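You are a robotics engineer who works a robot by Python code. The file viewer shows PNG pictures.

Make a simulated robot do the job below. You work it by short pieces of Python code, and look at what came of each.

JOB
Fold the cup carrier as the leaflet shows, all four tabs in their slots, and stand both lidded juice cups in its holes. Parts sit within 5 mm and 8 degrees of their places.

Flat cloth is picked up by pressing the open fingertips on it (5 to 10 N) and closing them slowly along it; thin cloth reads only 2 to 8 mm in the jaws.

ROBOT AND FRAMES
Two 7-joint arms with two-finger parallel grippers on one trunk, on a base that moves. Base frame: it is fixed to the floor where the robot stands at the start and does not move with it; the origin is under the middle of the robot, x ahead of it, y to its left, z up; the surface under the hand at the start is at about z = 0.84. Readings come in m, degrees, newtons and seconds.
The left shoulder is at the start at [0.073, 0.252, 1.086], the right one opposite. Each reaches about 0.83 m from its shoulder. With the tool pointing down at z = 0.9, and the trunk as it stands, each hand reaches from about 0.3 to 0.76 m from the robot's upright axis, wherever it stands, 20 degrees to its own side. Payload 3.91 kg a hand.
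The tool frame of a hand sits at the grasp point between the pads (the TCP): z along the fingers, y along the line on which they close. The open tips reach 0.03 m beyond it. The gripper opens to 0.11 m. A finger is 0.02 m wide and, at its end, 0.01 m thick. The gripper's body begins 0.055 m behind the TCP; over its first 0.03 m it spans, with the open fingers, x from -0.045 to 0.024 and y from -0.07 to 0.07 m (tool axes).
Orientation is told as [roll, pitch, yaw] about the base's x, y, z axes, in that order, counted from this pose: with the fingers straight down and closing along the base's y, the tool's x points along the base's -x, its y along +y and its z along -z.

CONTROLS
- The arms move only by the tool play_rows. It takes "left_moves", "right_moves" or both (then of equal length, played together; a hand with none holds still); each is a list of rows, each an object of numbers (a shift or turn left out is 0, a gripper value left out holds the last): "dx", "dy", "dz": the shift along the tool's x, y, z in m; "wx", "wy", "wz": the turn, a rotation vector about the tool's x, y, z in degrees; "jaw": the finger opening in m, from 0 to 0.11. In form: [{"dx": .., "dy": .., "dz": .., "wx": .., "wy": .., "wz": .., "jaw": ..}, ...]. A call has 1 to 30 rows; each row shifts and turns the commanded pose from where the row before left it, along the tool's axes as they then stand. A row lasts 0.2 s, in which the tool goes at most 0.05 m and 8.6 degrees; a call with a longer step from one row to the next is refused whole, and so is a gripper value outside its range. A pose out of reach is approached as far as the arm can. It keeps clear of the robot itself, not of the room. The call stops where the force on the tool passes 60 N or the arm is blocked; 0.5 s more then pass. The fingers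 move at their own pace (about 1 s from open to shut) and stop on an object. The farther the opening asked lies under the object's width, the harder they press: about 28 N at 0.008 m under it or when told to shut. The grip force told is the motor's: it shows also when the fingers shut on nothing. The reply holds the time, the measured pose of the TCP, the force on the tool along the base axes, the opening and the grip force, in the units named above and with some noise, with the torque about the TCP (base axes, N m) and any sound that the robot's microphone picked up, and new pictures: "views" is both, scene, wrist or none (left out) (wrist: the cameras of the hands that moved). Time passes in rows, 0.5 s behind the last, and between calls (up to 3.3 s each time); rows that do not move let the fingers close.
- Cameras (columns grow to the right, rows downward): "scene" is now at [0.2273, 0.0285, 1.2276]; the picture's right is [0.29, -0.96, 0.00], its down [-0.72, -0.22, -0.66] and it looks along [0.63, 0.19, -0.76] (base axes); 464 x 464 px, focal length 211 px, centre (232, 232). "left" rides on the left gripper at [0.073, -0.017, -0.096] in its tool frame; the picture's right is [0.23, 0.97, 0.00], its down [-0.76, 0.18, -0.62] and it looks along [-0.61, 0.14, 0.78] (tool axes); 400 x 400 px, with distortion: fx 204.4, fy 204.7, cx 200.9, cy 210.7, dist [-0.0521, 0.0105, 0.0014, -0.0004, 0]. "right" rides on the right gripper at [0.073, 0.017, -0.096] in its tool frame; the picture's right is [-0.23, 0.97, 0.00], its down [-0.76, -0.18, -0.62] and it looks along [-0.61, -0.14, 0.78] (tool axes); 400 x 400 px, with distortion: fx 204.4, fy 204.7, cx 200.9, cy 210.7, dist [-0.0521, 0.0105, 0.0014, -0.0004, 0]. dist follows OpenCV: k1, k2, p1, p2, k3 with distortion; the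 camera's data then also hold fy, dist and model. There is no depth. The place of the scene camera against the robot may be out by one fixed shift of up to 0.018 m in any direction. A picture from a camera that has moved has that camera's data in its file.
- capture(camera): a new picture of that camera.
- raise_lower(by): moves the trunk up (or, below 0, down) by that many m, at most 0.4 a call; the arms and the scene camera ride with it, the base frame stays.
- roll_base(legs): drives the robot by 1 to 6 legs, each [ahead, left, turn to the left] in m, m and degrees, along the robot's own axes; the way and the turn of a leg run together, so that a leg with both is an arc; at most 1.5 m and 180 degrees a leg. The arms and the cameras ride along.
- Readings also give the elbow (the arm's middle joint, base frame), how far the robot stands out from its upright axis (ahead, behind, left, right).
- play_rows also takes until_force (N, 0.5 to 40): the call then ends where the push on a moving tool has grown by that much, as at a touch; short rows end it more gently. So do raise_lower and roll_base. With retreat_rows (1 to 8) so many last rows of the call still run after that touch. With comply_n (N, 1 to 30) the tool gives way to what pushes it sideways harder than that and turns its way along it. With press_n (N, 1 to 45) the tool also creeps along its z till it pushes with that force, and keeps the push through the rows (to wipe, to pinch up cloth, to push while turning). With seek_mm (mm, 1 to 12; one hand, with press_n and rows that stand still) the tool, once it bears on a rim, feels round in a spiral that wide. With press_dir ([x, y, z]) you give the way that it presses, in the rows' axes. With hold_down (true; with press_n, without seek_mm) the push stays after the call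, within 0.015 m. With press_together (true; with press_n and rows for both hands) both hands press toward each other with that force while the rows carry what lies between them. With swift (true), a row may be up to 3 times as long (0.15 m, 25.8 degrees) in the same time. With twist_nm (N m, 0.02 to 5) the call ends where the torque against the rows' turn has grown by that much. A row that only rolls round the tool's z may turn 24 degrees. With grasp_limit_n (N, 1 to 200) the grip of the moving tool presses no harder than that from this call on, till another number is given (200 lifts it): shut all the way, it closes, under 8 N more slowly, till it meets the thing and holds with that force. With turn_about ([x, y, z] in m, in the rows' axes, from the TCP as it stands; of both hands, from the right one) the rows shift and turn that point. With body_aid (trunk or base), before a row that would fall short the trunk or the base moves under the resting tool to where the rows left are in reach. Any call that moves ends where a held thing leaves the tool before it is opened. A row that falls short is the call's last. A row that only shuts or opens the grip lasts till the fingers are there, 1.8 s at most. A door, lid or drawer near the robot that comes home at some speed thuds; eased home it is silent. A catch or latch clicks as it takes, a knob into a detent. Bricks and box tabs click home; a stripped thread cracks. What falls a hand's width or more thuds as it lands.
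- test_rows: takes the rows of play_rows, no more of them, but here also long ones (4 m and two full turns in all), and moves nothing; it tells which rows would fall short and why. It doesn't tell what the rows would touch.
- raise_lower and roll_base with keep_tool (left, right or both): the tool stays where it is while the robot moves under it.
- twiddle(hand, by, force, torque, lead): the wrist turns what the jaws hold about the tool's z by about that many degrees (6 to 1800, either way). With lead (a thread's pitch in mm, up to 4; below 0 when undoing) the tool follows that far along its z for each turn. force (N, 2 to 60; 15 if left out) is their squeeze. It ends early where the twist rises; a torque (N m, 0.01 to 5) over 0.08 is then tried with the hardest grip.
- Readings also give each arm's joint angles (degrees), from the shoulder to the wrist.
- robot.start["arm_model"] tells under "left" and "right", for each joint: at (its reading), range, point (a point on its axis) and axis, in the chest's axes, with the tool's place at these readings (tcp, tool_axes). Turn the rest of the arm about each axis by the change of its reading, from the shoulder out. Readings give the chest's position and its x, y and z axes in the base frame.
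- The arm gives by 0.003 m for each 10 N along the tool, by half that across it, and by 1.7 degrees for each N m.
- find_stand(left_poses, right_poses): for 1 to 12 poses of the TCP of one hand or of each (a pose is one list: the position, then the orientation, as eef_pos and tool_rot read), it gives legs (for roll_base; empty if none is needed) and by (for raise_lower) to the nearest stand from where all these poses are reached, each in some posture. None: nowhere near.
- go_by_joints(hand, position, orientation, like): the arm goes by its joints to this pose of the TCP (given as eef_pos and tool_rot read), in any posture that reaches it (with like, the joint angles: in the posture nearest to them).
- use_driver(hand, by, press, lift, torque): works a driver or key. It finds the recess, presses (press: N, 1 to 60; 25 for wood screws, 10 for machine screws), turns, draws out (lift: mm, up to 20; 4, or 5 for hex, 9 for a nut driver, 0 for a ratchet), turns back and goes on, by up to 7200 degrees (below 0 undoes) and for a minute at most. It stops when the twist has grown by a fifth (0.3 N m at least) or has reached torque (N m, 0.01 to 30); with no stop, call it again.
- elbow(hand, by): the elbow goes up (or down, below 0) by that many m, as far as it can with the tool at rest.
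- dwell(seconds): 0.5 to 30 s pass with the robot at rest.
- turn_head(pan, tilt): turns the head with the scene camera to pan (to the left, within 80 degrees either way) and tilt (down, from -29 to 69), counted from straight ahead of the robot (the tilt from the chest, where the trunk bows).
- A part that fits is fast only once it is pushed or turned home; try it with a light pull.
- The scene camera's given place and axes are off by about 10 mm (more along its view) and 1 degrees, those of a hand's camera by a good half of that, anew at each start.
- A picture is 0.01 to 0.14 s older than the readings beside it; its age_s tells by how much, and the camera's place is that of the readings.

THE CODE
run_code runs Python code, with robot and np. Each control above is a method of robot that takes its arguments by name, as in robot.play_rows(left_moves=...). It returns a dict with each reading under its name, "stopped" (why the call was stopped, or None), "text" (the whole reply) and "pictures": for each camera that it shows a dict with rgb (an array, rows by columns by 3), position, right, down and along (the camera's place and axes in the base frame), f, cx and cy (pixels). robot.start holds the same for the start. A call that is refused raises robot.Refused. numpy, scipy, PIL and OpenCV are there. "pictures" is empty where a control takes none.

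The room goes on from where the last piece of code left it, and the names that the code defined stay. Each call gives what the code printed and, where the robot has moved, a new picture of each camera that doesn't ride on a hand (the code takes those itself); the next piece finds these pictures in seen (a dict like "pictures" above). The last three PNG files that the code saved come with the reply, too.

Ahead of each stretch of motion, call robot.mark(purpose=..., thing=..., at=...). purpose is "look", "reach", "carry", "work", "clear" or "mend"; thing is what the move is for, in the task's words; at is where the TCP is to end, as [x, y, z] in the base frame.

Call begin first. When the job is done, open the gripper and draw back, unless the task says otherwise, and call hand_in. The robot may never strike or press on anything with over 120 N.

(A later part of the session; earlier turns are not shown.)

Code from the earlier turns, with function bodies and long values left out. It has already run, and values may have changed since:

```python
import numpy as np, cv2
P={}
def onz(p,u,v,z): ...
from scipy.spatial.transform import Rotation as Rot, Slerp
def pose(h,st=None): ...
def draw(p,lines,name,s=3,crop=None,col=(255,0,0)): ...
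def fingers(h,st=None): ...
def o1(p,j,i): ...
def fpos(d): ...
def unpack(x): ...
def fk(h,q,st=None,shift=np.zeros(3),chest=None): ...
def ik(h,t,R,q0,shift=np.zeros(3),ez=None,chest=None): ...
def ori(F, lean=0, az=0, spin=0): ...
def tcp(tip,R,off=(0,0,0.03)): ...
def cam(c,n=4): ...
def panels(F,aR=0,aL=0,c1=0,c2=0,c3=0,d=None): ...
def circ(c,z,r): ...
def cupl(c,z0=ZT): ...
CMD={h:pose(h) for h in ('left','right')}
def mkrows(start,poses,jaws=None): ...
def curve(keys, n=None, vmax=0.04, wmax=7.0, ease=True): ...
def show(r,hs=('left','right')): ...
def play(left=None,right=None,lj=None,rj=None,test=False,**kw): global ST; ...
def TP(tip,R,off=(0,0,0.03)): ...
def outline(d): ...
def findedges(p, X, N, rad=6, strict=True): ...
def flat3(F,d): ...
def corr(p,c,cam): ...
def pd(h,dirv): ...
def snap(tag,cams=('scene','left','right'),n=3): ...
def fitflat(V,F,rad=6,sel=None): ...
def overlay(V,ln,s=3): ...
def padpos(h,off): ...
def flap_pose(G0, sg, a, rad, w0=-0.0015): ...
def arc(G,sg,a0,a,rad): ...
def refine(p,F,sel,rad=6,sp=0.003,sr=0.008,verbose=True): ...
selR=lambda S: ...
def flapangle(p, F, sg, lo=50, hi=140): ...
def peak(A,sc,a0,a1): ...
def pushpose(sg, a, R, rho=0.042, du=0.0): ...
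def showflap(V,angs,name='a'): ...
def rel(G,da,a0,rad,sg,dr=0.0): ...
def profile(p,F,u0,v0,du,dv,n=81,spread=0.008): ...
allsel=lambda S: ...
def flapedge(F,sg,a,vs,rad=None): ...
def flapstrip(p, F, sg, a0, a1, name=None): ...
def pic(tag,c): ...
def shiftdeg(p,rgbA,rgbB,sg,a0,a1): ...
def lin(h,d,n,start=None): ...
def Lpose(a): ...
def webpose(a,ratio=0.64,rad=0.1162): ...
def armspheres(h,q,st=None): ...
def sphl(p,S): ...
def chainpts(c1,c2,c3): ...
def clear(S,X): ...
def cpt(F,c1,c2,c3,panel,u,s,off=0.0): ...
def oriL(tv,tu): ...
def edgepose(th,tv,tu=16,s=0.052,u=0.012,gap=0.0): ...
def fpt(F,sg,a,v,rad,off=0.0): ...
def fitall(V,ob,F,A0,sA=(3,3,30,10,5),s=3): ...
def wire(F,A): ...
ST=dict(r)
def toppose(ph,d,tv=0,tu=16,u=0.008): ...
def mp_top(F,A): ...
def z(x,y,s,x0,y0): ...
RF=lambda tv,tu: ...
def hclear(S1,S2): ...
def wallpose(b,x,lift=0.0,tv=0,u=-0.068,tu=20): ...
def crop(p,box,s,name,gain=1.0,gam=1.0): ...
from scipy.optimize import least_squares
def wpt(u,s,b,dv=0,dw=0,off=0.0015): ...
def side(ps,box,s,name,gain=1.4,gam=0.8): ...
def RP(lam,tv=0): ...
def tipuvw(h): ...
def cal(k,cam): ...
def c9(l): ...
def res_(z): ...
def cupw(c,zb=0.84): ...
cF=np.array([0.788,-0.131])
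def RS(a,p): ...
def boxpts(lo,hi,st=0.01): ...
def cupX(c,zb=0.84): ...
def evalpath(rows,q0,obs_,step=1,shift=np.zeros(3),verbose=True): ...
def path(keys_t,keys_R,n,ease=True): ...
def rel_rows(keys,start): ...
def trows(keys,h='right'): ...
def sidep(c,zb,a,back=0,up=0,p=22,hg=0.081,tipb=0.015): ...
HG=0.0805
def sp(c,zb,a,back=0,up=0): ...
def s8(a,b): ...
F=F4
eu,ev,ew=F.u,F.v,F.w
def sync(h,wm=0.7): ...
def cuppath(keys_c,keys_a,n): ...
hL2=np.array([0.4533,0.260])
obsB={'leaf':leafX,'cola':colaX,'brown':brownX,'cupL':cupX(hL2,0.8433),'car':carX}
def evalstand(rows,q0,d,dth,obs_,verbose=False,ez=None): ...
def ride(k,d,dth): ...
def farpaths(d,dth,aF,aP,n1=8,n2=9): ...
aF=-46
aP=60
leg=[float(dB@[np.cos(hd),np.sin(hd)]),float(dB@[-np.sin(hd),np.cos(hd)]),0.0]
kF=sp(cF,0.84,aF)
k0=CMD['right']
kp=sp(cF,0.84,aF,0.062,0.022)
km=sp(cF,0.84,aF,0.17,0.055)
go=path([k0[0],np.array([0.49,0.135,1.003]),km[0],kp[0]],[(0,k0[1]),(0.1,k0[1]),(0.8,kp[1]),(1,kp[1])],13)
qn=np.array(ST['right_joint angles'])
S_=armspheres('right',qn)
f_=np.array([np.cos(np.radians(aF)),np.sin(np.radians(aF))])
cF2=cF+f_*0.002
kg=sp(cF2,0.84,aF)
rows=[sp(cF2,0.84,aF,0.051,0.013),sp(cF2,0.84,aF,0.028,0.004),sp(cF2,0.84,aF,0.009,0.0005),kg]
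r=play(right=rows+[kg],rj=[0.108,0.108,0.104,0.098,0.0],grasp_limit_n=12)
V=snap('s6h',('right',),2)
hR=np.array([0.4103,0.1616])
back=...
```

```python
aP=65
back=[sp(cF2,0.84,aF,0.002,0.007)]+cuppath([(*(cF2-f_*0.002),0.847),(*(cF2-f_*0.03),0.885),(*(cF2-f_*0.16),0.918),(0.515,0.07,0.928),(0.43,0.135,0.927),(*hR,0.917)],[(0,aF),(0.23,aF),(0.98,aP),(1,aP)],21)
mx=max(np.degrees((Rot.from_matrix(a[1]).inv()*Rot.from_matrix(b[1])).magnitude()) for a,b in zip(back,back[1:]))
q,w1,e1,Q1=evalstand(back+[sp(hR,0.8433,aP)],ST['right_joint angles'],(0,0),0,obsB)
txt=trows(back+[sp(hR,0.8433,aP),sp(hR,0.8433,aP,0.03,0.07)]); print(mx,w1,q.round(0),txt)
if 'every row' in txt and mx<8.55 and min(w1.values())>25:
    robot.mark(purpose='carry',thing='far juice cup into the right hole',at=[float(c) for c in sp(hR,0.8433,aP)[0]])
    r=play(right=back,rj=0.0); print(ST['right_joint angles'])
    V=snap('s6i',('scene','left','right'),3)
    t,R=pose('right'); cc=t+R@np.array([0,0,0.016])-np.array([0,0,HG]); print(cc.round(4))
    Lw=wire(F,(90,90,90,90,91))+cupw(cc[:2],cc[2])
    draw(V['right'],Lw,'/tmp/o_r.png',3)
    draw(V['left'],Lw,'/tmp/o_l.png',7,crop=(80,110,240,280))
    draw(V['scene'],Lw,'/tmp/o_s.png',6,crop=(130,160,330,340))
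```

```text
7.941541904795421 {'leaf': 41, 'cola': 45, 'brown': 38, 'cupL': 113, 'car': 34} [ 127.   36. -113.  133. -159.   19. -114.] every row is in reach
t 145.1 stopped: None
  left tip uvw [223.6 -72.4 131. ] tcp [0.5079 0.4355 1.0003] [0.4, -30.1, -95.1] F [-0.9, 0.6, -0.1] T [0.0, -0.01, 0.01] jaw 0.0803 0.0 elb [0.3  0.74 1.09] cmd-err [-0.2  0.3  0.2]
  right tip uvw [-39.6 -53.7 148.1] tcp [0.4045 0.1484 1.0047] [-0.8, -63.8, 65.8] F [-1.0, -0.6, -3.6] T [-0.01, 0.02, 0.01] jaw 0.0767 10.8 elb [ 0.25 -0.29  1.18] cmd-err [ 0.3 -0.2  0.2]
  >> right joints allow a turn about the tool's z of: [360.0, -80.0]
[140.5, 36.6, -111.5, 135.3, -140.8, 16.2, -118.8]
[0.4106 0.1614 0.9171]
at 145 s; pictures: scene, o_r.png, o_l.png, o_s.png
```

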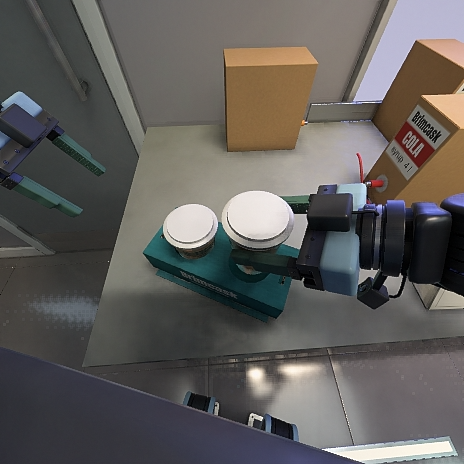

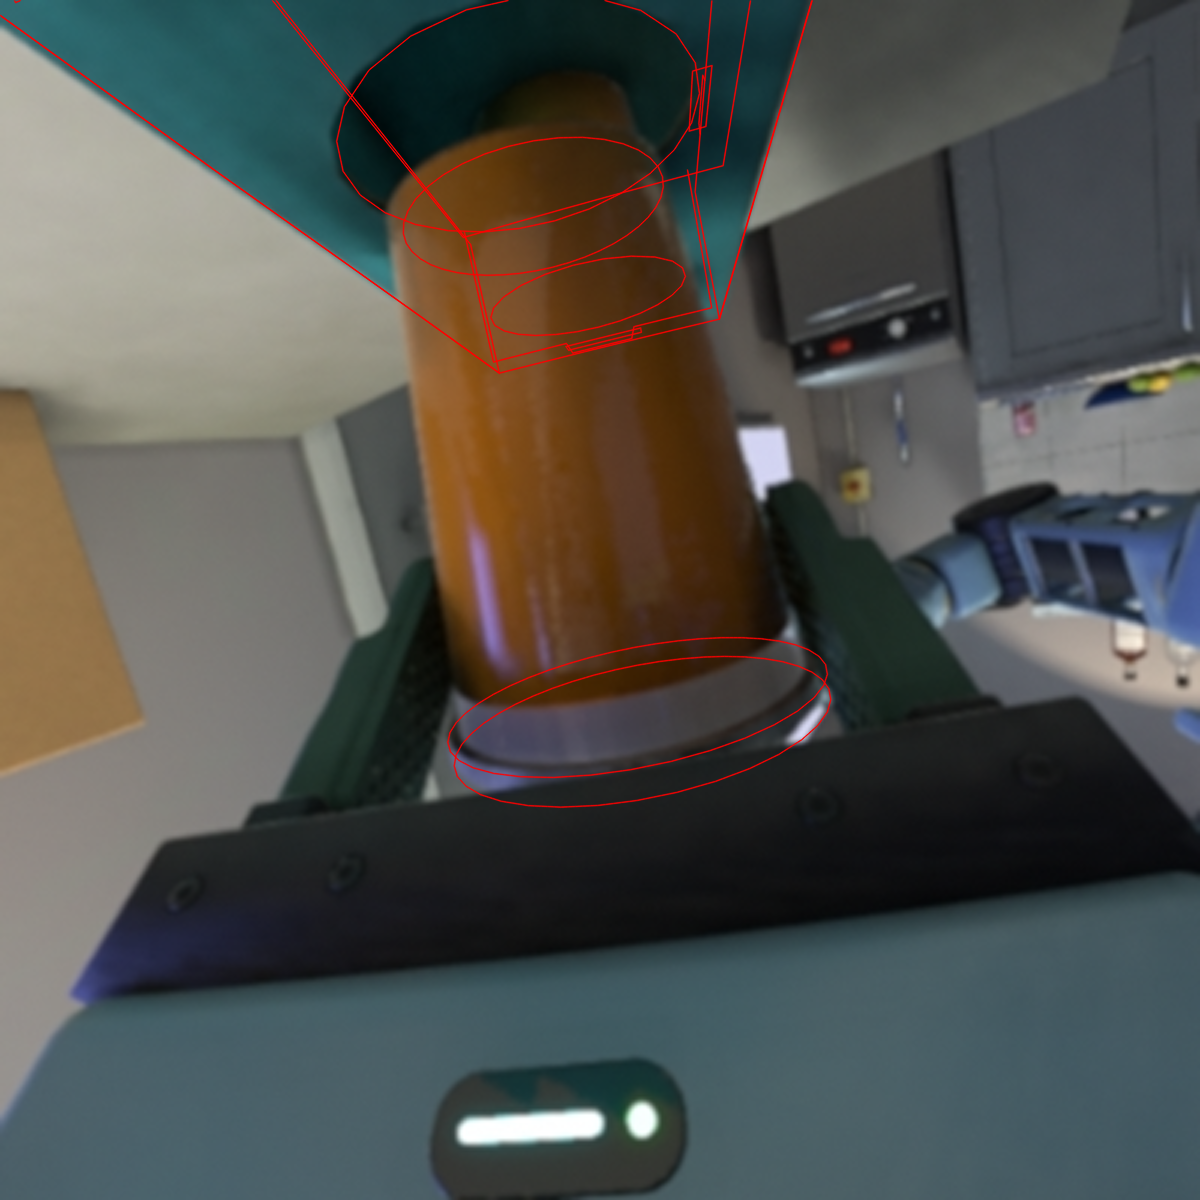

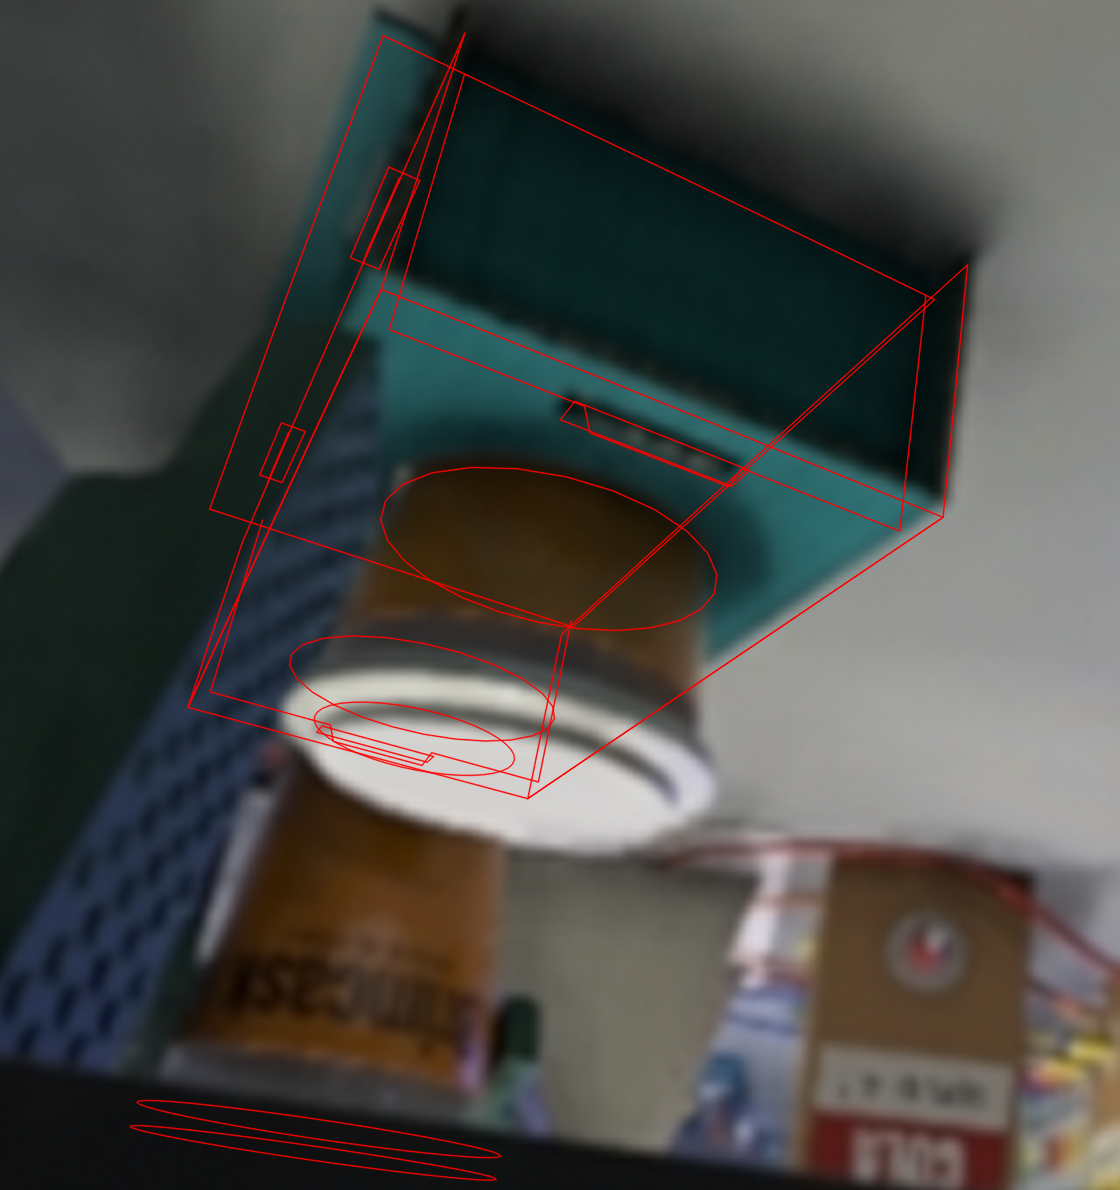

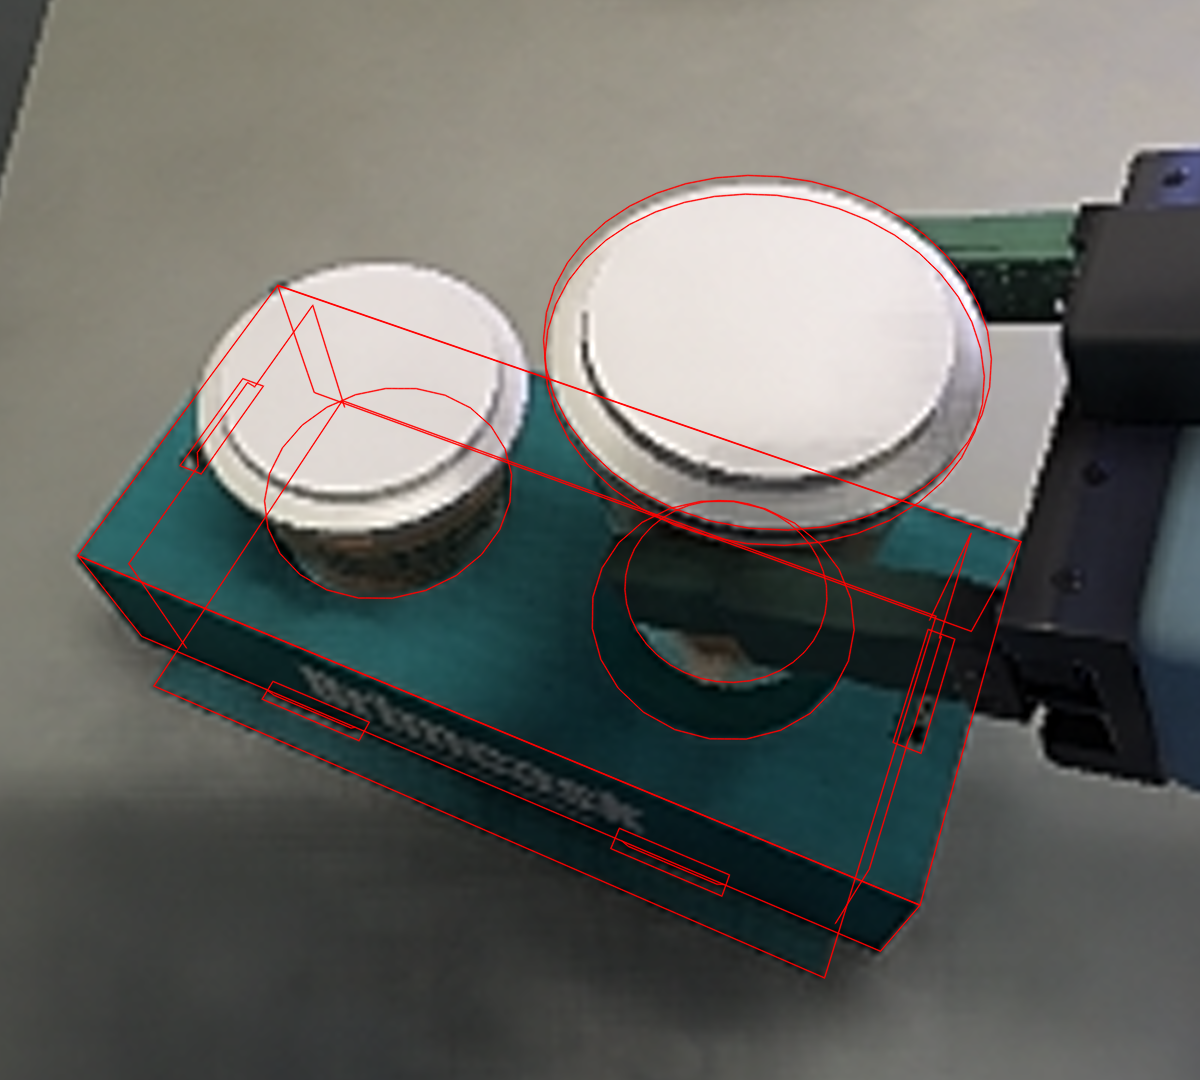

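```python
hR2=hR-0.0017*ev[:2]
rows=[sp(hR2,zb,aP) for zb in (0.909,0.894,0.876,0.861,0.850,0.845,0.8418,0.8418,0.8418)]
print(play(right=rows,test=True)['text'])
r=play(right=rows,rj=0.0); print(ST['right_joint angles'])
V=snap('s6j',('scene','right'),3)
crop(V['right'],(0,0,400,300),3,'/tmp/c1.png',1.4,0.8)
crop(V['scene'],(130,180,330,340),6,'/tmp/c2.png',1.3,0.8)
```

```text
every row is in reach
every row is in reach
t 147.0 stopped: None
  left tip uvw [223.3 -72.5 131. ] tcp [0.5077 0.4353 1.0003] [0.4, -30.1, -95.1] F [0.6, -0.3, -0.4] T [0.0, 0.0, 0.03] jaw 0.0803 0.1 elb [0.3  0.74 1.09] cmd-err [-0.4  0.1  0.2]
  right tip uvw [-41.2 -53.4  74.2] tcp [0.404  0.1468 0.9306] [-0.9, -64.2, 65.7] F [0.2, -1.9, 4.5] T [0.07, -0.11, -0.04] jaw 0.0767 10.8 elb [ 0.26 -0.3   1.07] cmd-err [ 1.3 -2.5  1.3]
  >> right joints allow a turn about the tool's z of: [360.0, -60.0]
[120.0, 38.4, -105.1, 133.8, -145.4, 21.8, -130.9]
at 147 s; pictures: scene, c1.png, c2.png
```

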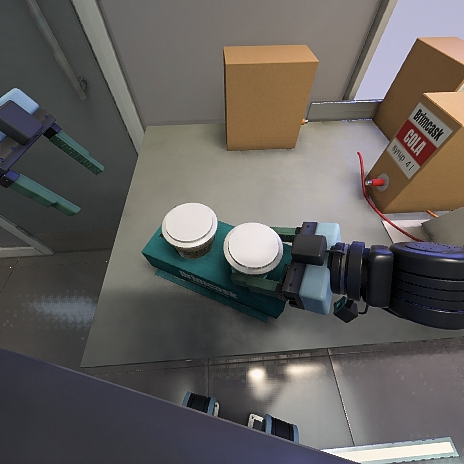

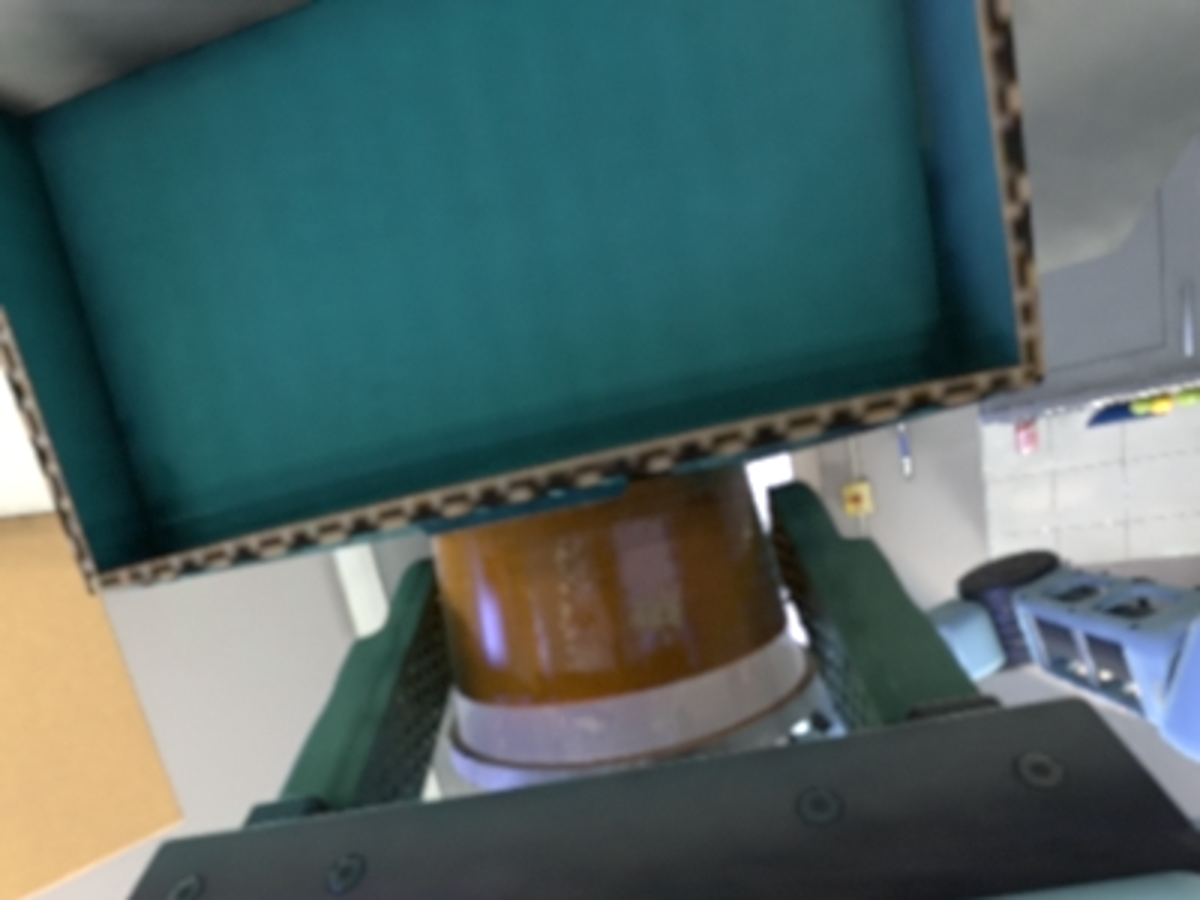

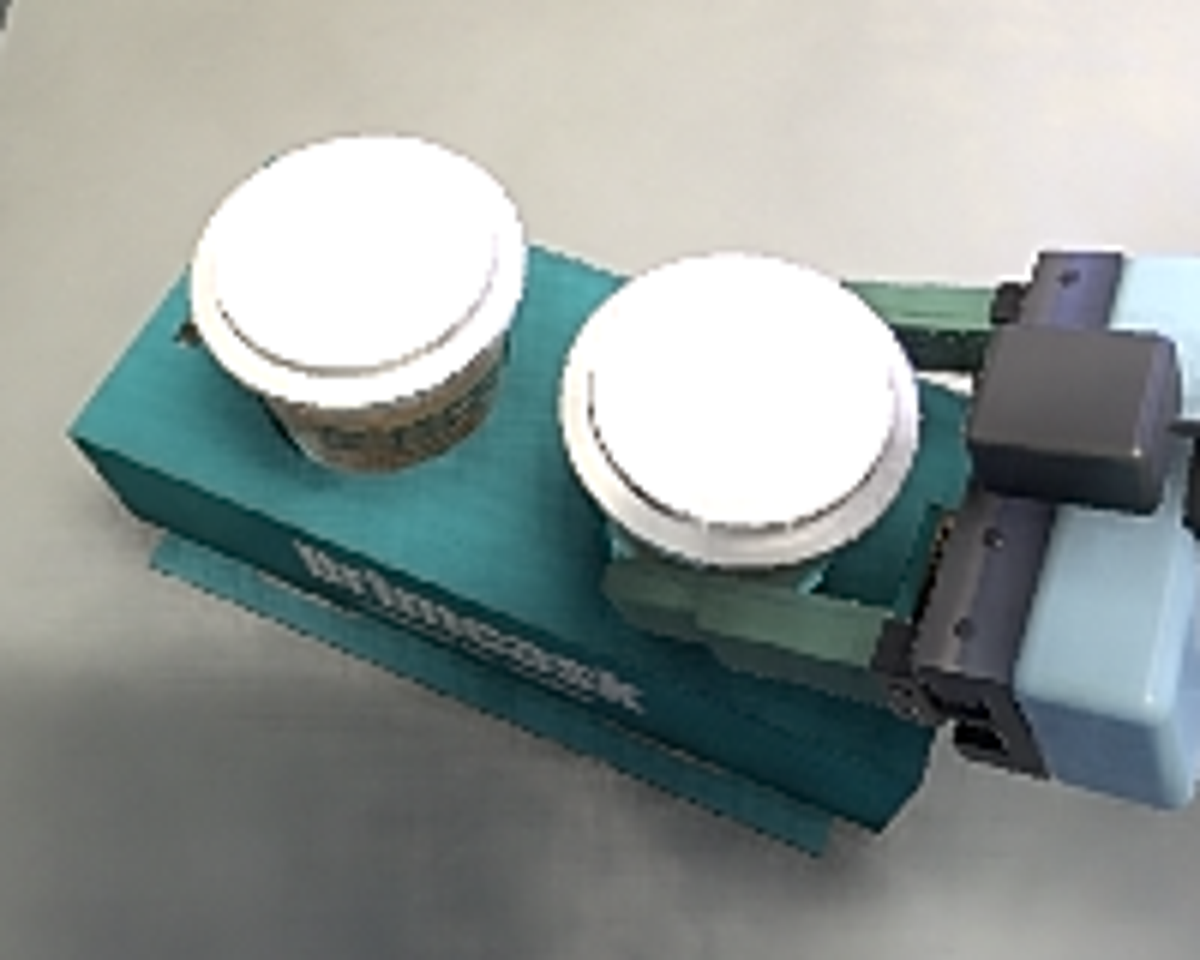

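```python
k0=CMD['right']
hx=lambda s:hR2+ev[:2]*s
rows=[(k0[0]+ew*0.0015,k0[1]),sp(hx(0),0.8433,aP,0.005,0.007),sp(hx(0),0.8433,aP,0.020,0.030),sp(hx(0.001),0.8433,aP,0.040,0.060),sp(hx(0.008),0.8433,aP,0.060,0.090),sp(hx(0.016),0.8433,aP,0.074,0.112),sp(hx(0.019),0.8433,aP,0.079,0.120)]
txt=play(right=rows,rj=0.108,test=True)['text']
q,w1,e1,Q1=evalstand(rows,ST['right_joint angles'],(0,0),0,obsB); print(w1,q.round(0))
if 'every row' in txt and min(w1.values())>25:
    robot.mark(purpose='clear',thing='juice cup in the right hole',at=[float(c) for c in rows[-1][0]])
    r=play(right=rows,rj=0.108)
    V=snap('s6k',('scene','left','right'),3)
    crop(V['right'],(0,0,400,300),3,'/tmp/c1.png',1.4,0.8)
    crop(V['scene'],(130,180,330,340),6,'/tmp/c2.png',1.3,0.8)
    crop(V['left'],(80,100,240,280),7,'/tmp/c3.png',1.5,0.75)
```

```text
every row is in reach
{'leaf': 75, 'cola': 185, 'brown': 364, 'cupL': 113, 'car': 34} [ 116.   55.  -74.  139.  -90.   37. -172.]
t 149.2 stopped: None
  left tip uvw [223.6 -72.5 131. ] tcp [0.5078 0.4355 1.0003] [0.4, -30.1, -95.1] F [0.0, -0.5, 1.0] T [-0.01, 0.01, 0.02] jaw 0.0803 0.1 elb [0.31 0.74 1.09] cmd-err [-0.3  0.3  0.2]
  right tip uvw [-120.5  -38.2  193.3] tcp [0.3856 0.0682 1.0498] [0.3, -64.0, 64.7] F [1.1, 0.6, -0.1] T [0.04, 0.0, -0.02] jaw 0.1087 0.0 elb [ 0.15 -0.31  1.26] cmd-err [-1.  -1.7 -1. ]
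  >> right joints allow a turn about the tool's z of: [280.0, -80.0]
at 149 s; pictures: scene, c1.png, c2.png, c3.png
```

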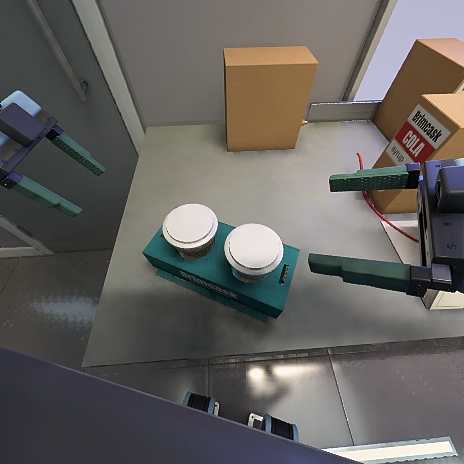

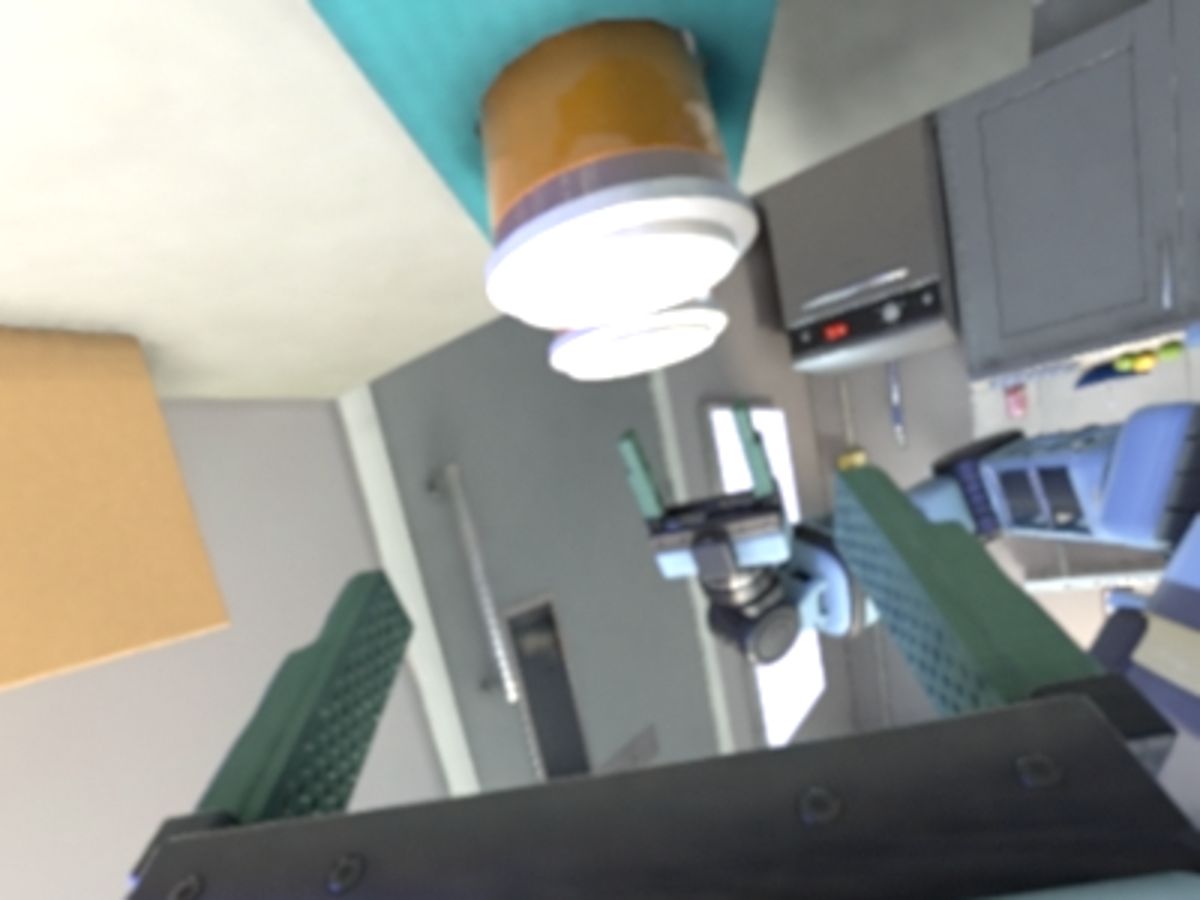

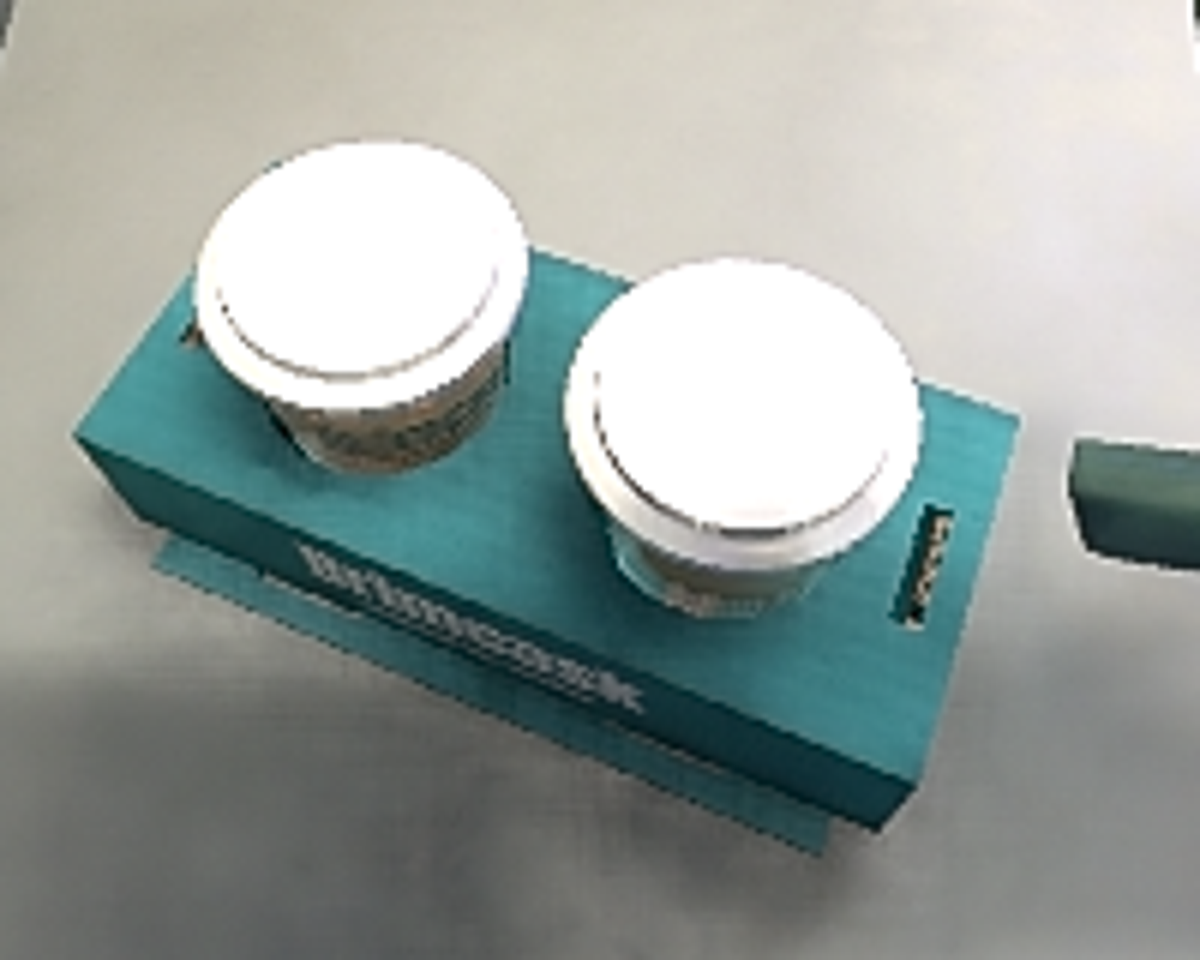

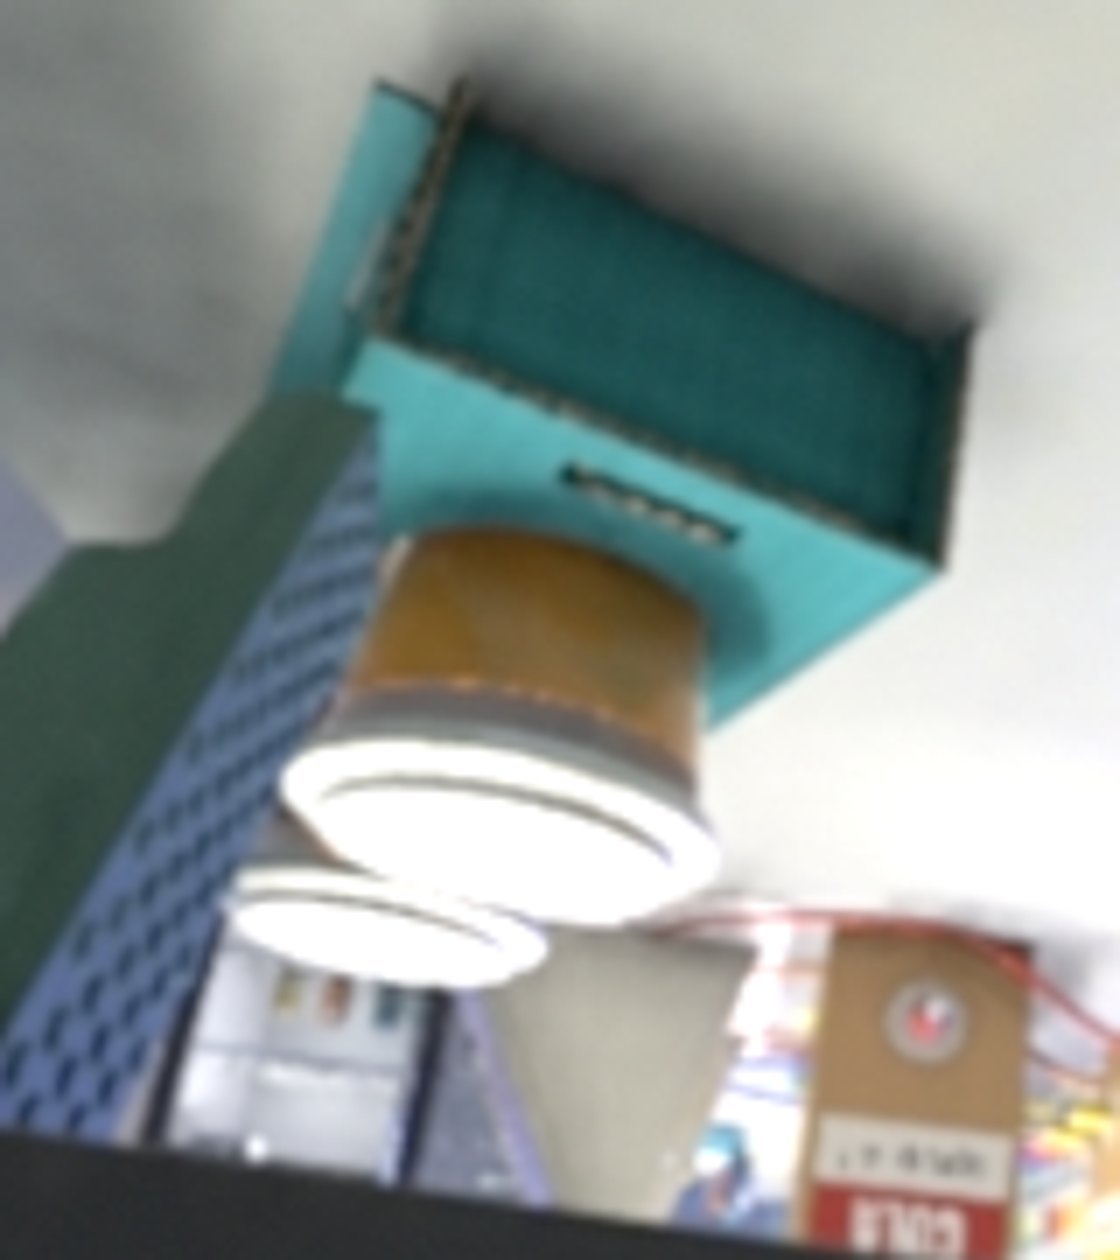

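```python
ps=V['scene']
def s6(a,b): return ((130+a/6)*3,(180+b/6)*3)
ob={'scene':{'oc2R':s6(1021,417),'oc3L':s6(75,434),'oc3R':s6(920,783),'flL':s6(152,566),'flR':s6(822,856),'osR':s6(923,567),'oedR':s6(880,831)},
    'left':{'oc3L':((80+372/7)*3,(100+338/7)*3),'oc2L':((80+942/7)*3,(100+572/7)*3),'flL':((80+376/7)*3,(100+82/7)*3),'osL':((80+648/7)*3,(100+504/7)*3),'oedL':((80+462/7)*3,(100+75/7)*3)}}
F5,A5,V5=fitall(V,ob,F,(90,90,90,90,91),sA=(3,3,3,3,5))
img=np.asarray(ps['rgb']).astype(float)
import cv2
mask=((img.min(2)>185)).astype(np.uint8); mask[:195]=0; mask[285:]=0; mask[:,:155]=0; mask[:,290:]=0
mask=cv2.morphologyEx(mask,cv2.MORPH_CLOSE,np.ones((3,3),np.uint8))
cs,_=cv2.findContours(mask,cv2.RETR_EXTERNAL,cv2.CHAIN_APPROX_NONE)
for c_ in sorted(cs,key=cv2.contourArea)[-2:]:
    hull=cv2.convexHull(c_)[:,0,:]
    X=np.array([onz(V5['scene'],a,b,0.8433+0.1097) for a,b in hull])
    s_=least_squares(lambda z:np.linalg.norm(X[:,:2]-z[:2],axis=1)-z[2],[*X[:,:2].mean(0),0.043])
    print('lid centre uv mm',(F5.inv(np.array([*s_.x[:2],0.8433]))*1000).round(1)[:2],'r',round(s_.x[2]*1000,1),'(holes at +-52.6, -54.7)')
draw(V5['scene'],cupw(F5(0.0526,-0.0547,0)[:2],0.8433)[1:2]+cupw(F5(-0.0526,-0.0547,0)[:2],0.8433)[1:2],'/tmp/o_s.png',6,crop=(130,180,330,340))
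crop(P['leaf'],(180,150,325,330),7,'/tmp/c1.png',1.2,0.9)
```

```text
shift [ 0.2 -0.4  0. ] ang -24.26 A [90.  90.  89.4 90.3 92.2] rms 0.64
lid centre uv mm [ 53.1 -53.3] r 42.9 (holes at +-52.6, -54.7)
lid centre uv mm [-52.5 -51.3] r 41.9 (holes at +-52.6, -54.7)
at 149 s; pictures: o_s.png, c1.png
```

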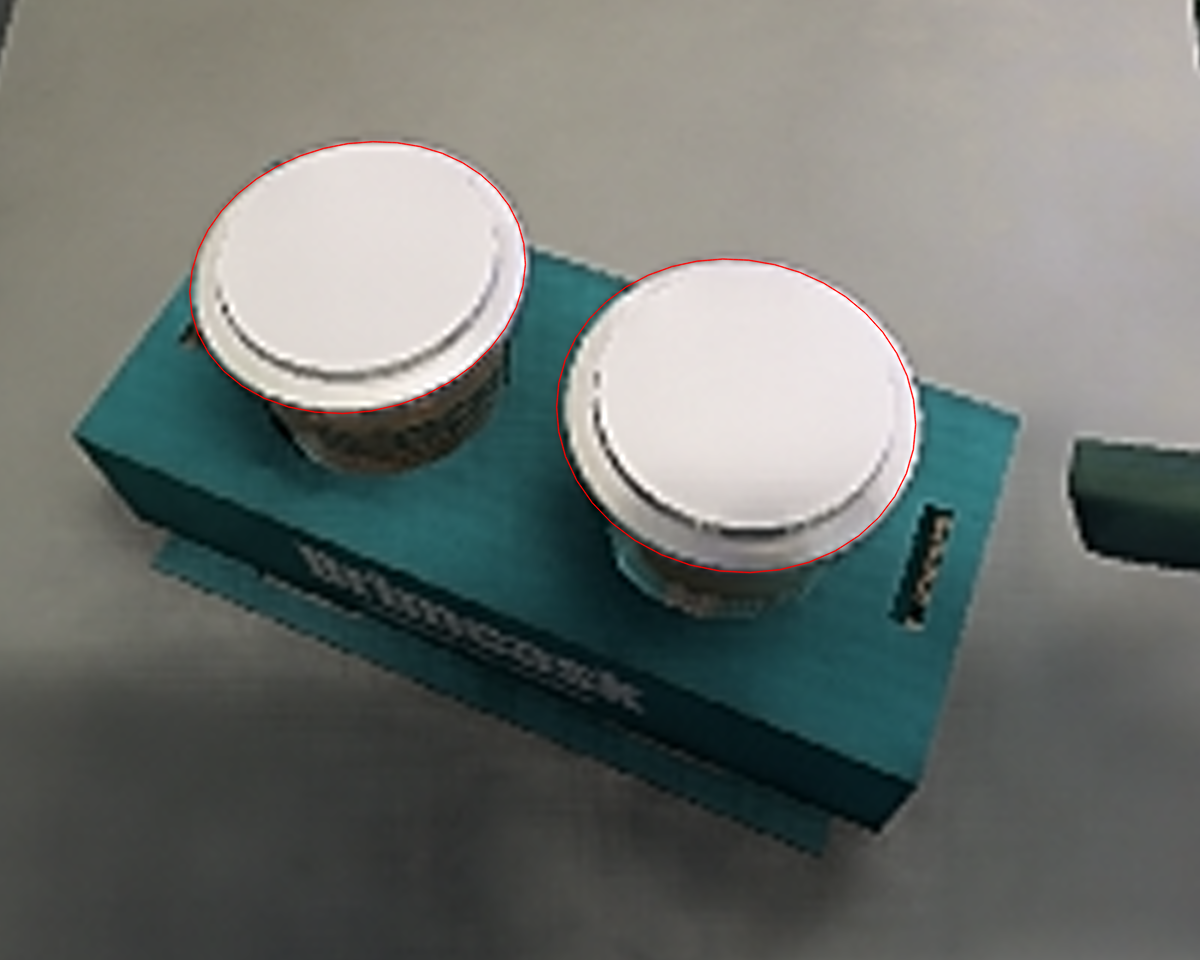

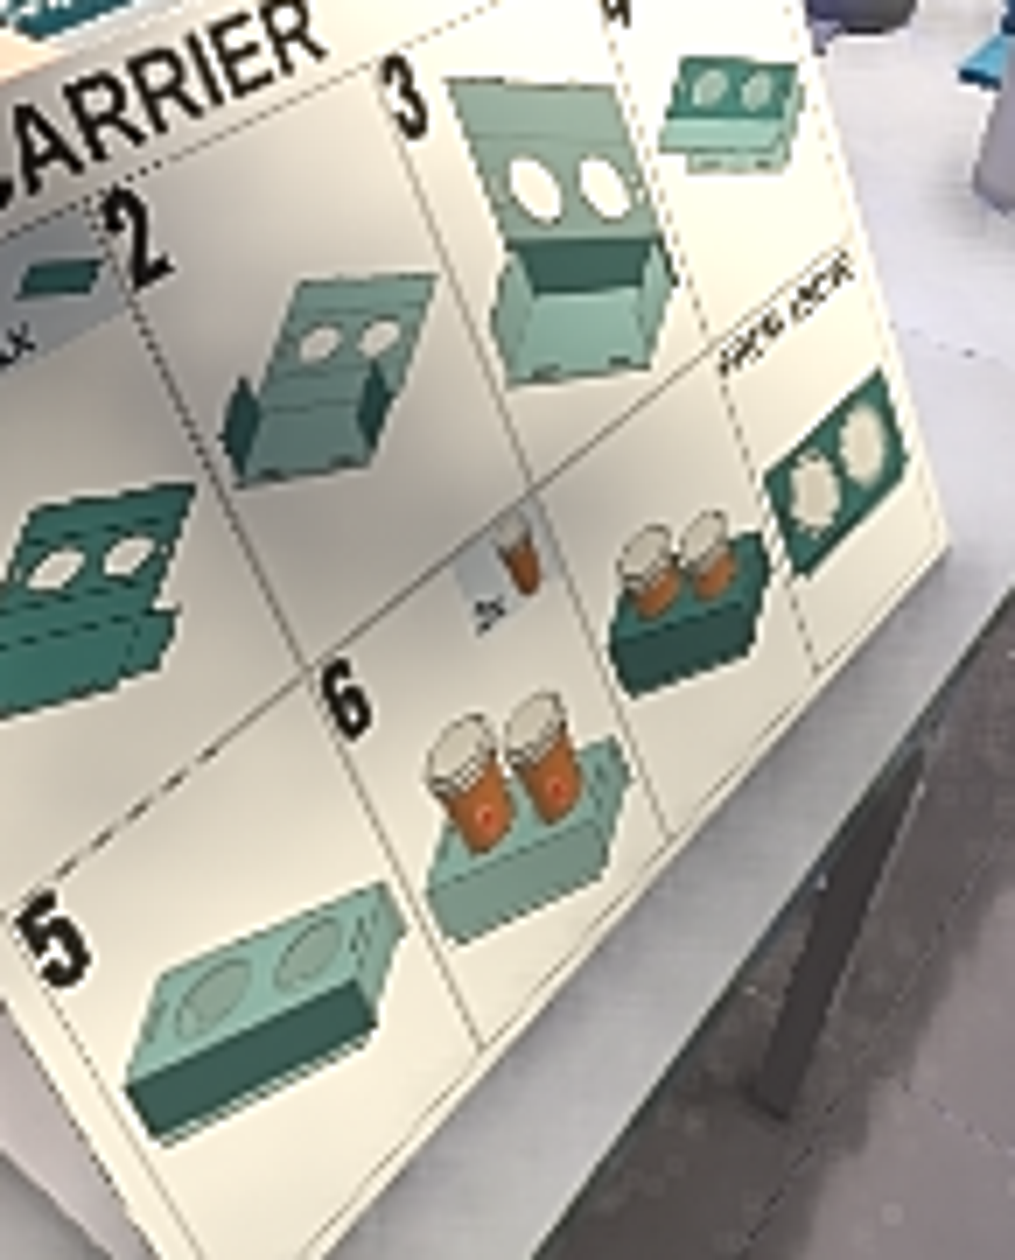

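Request:
hand_in()

```text
Handed in.
```

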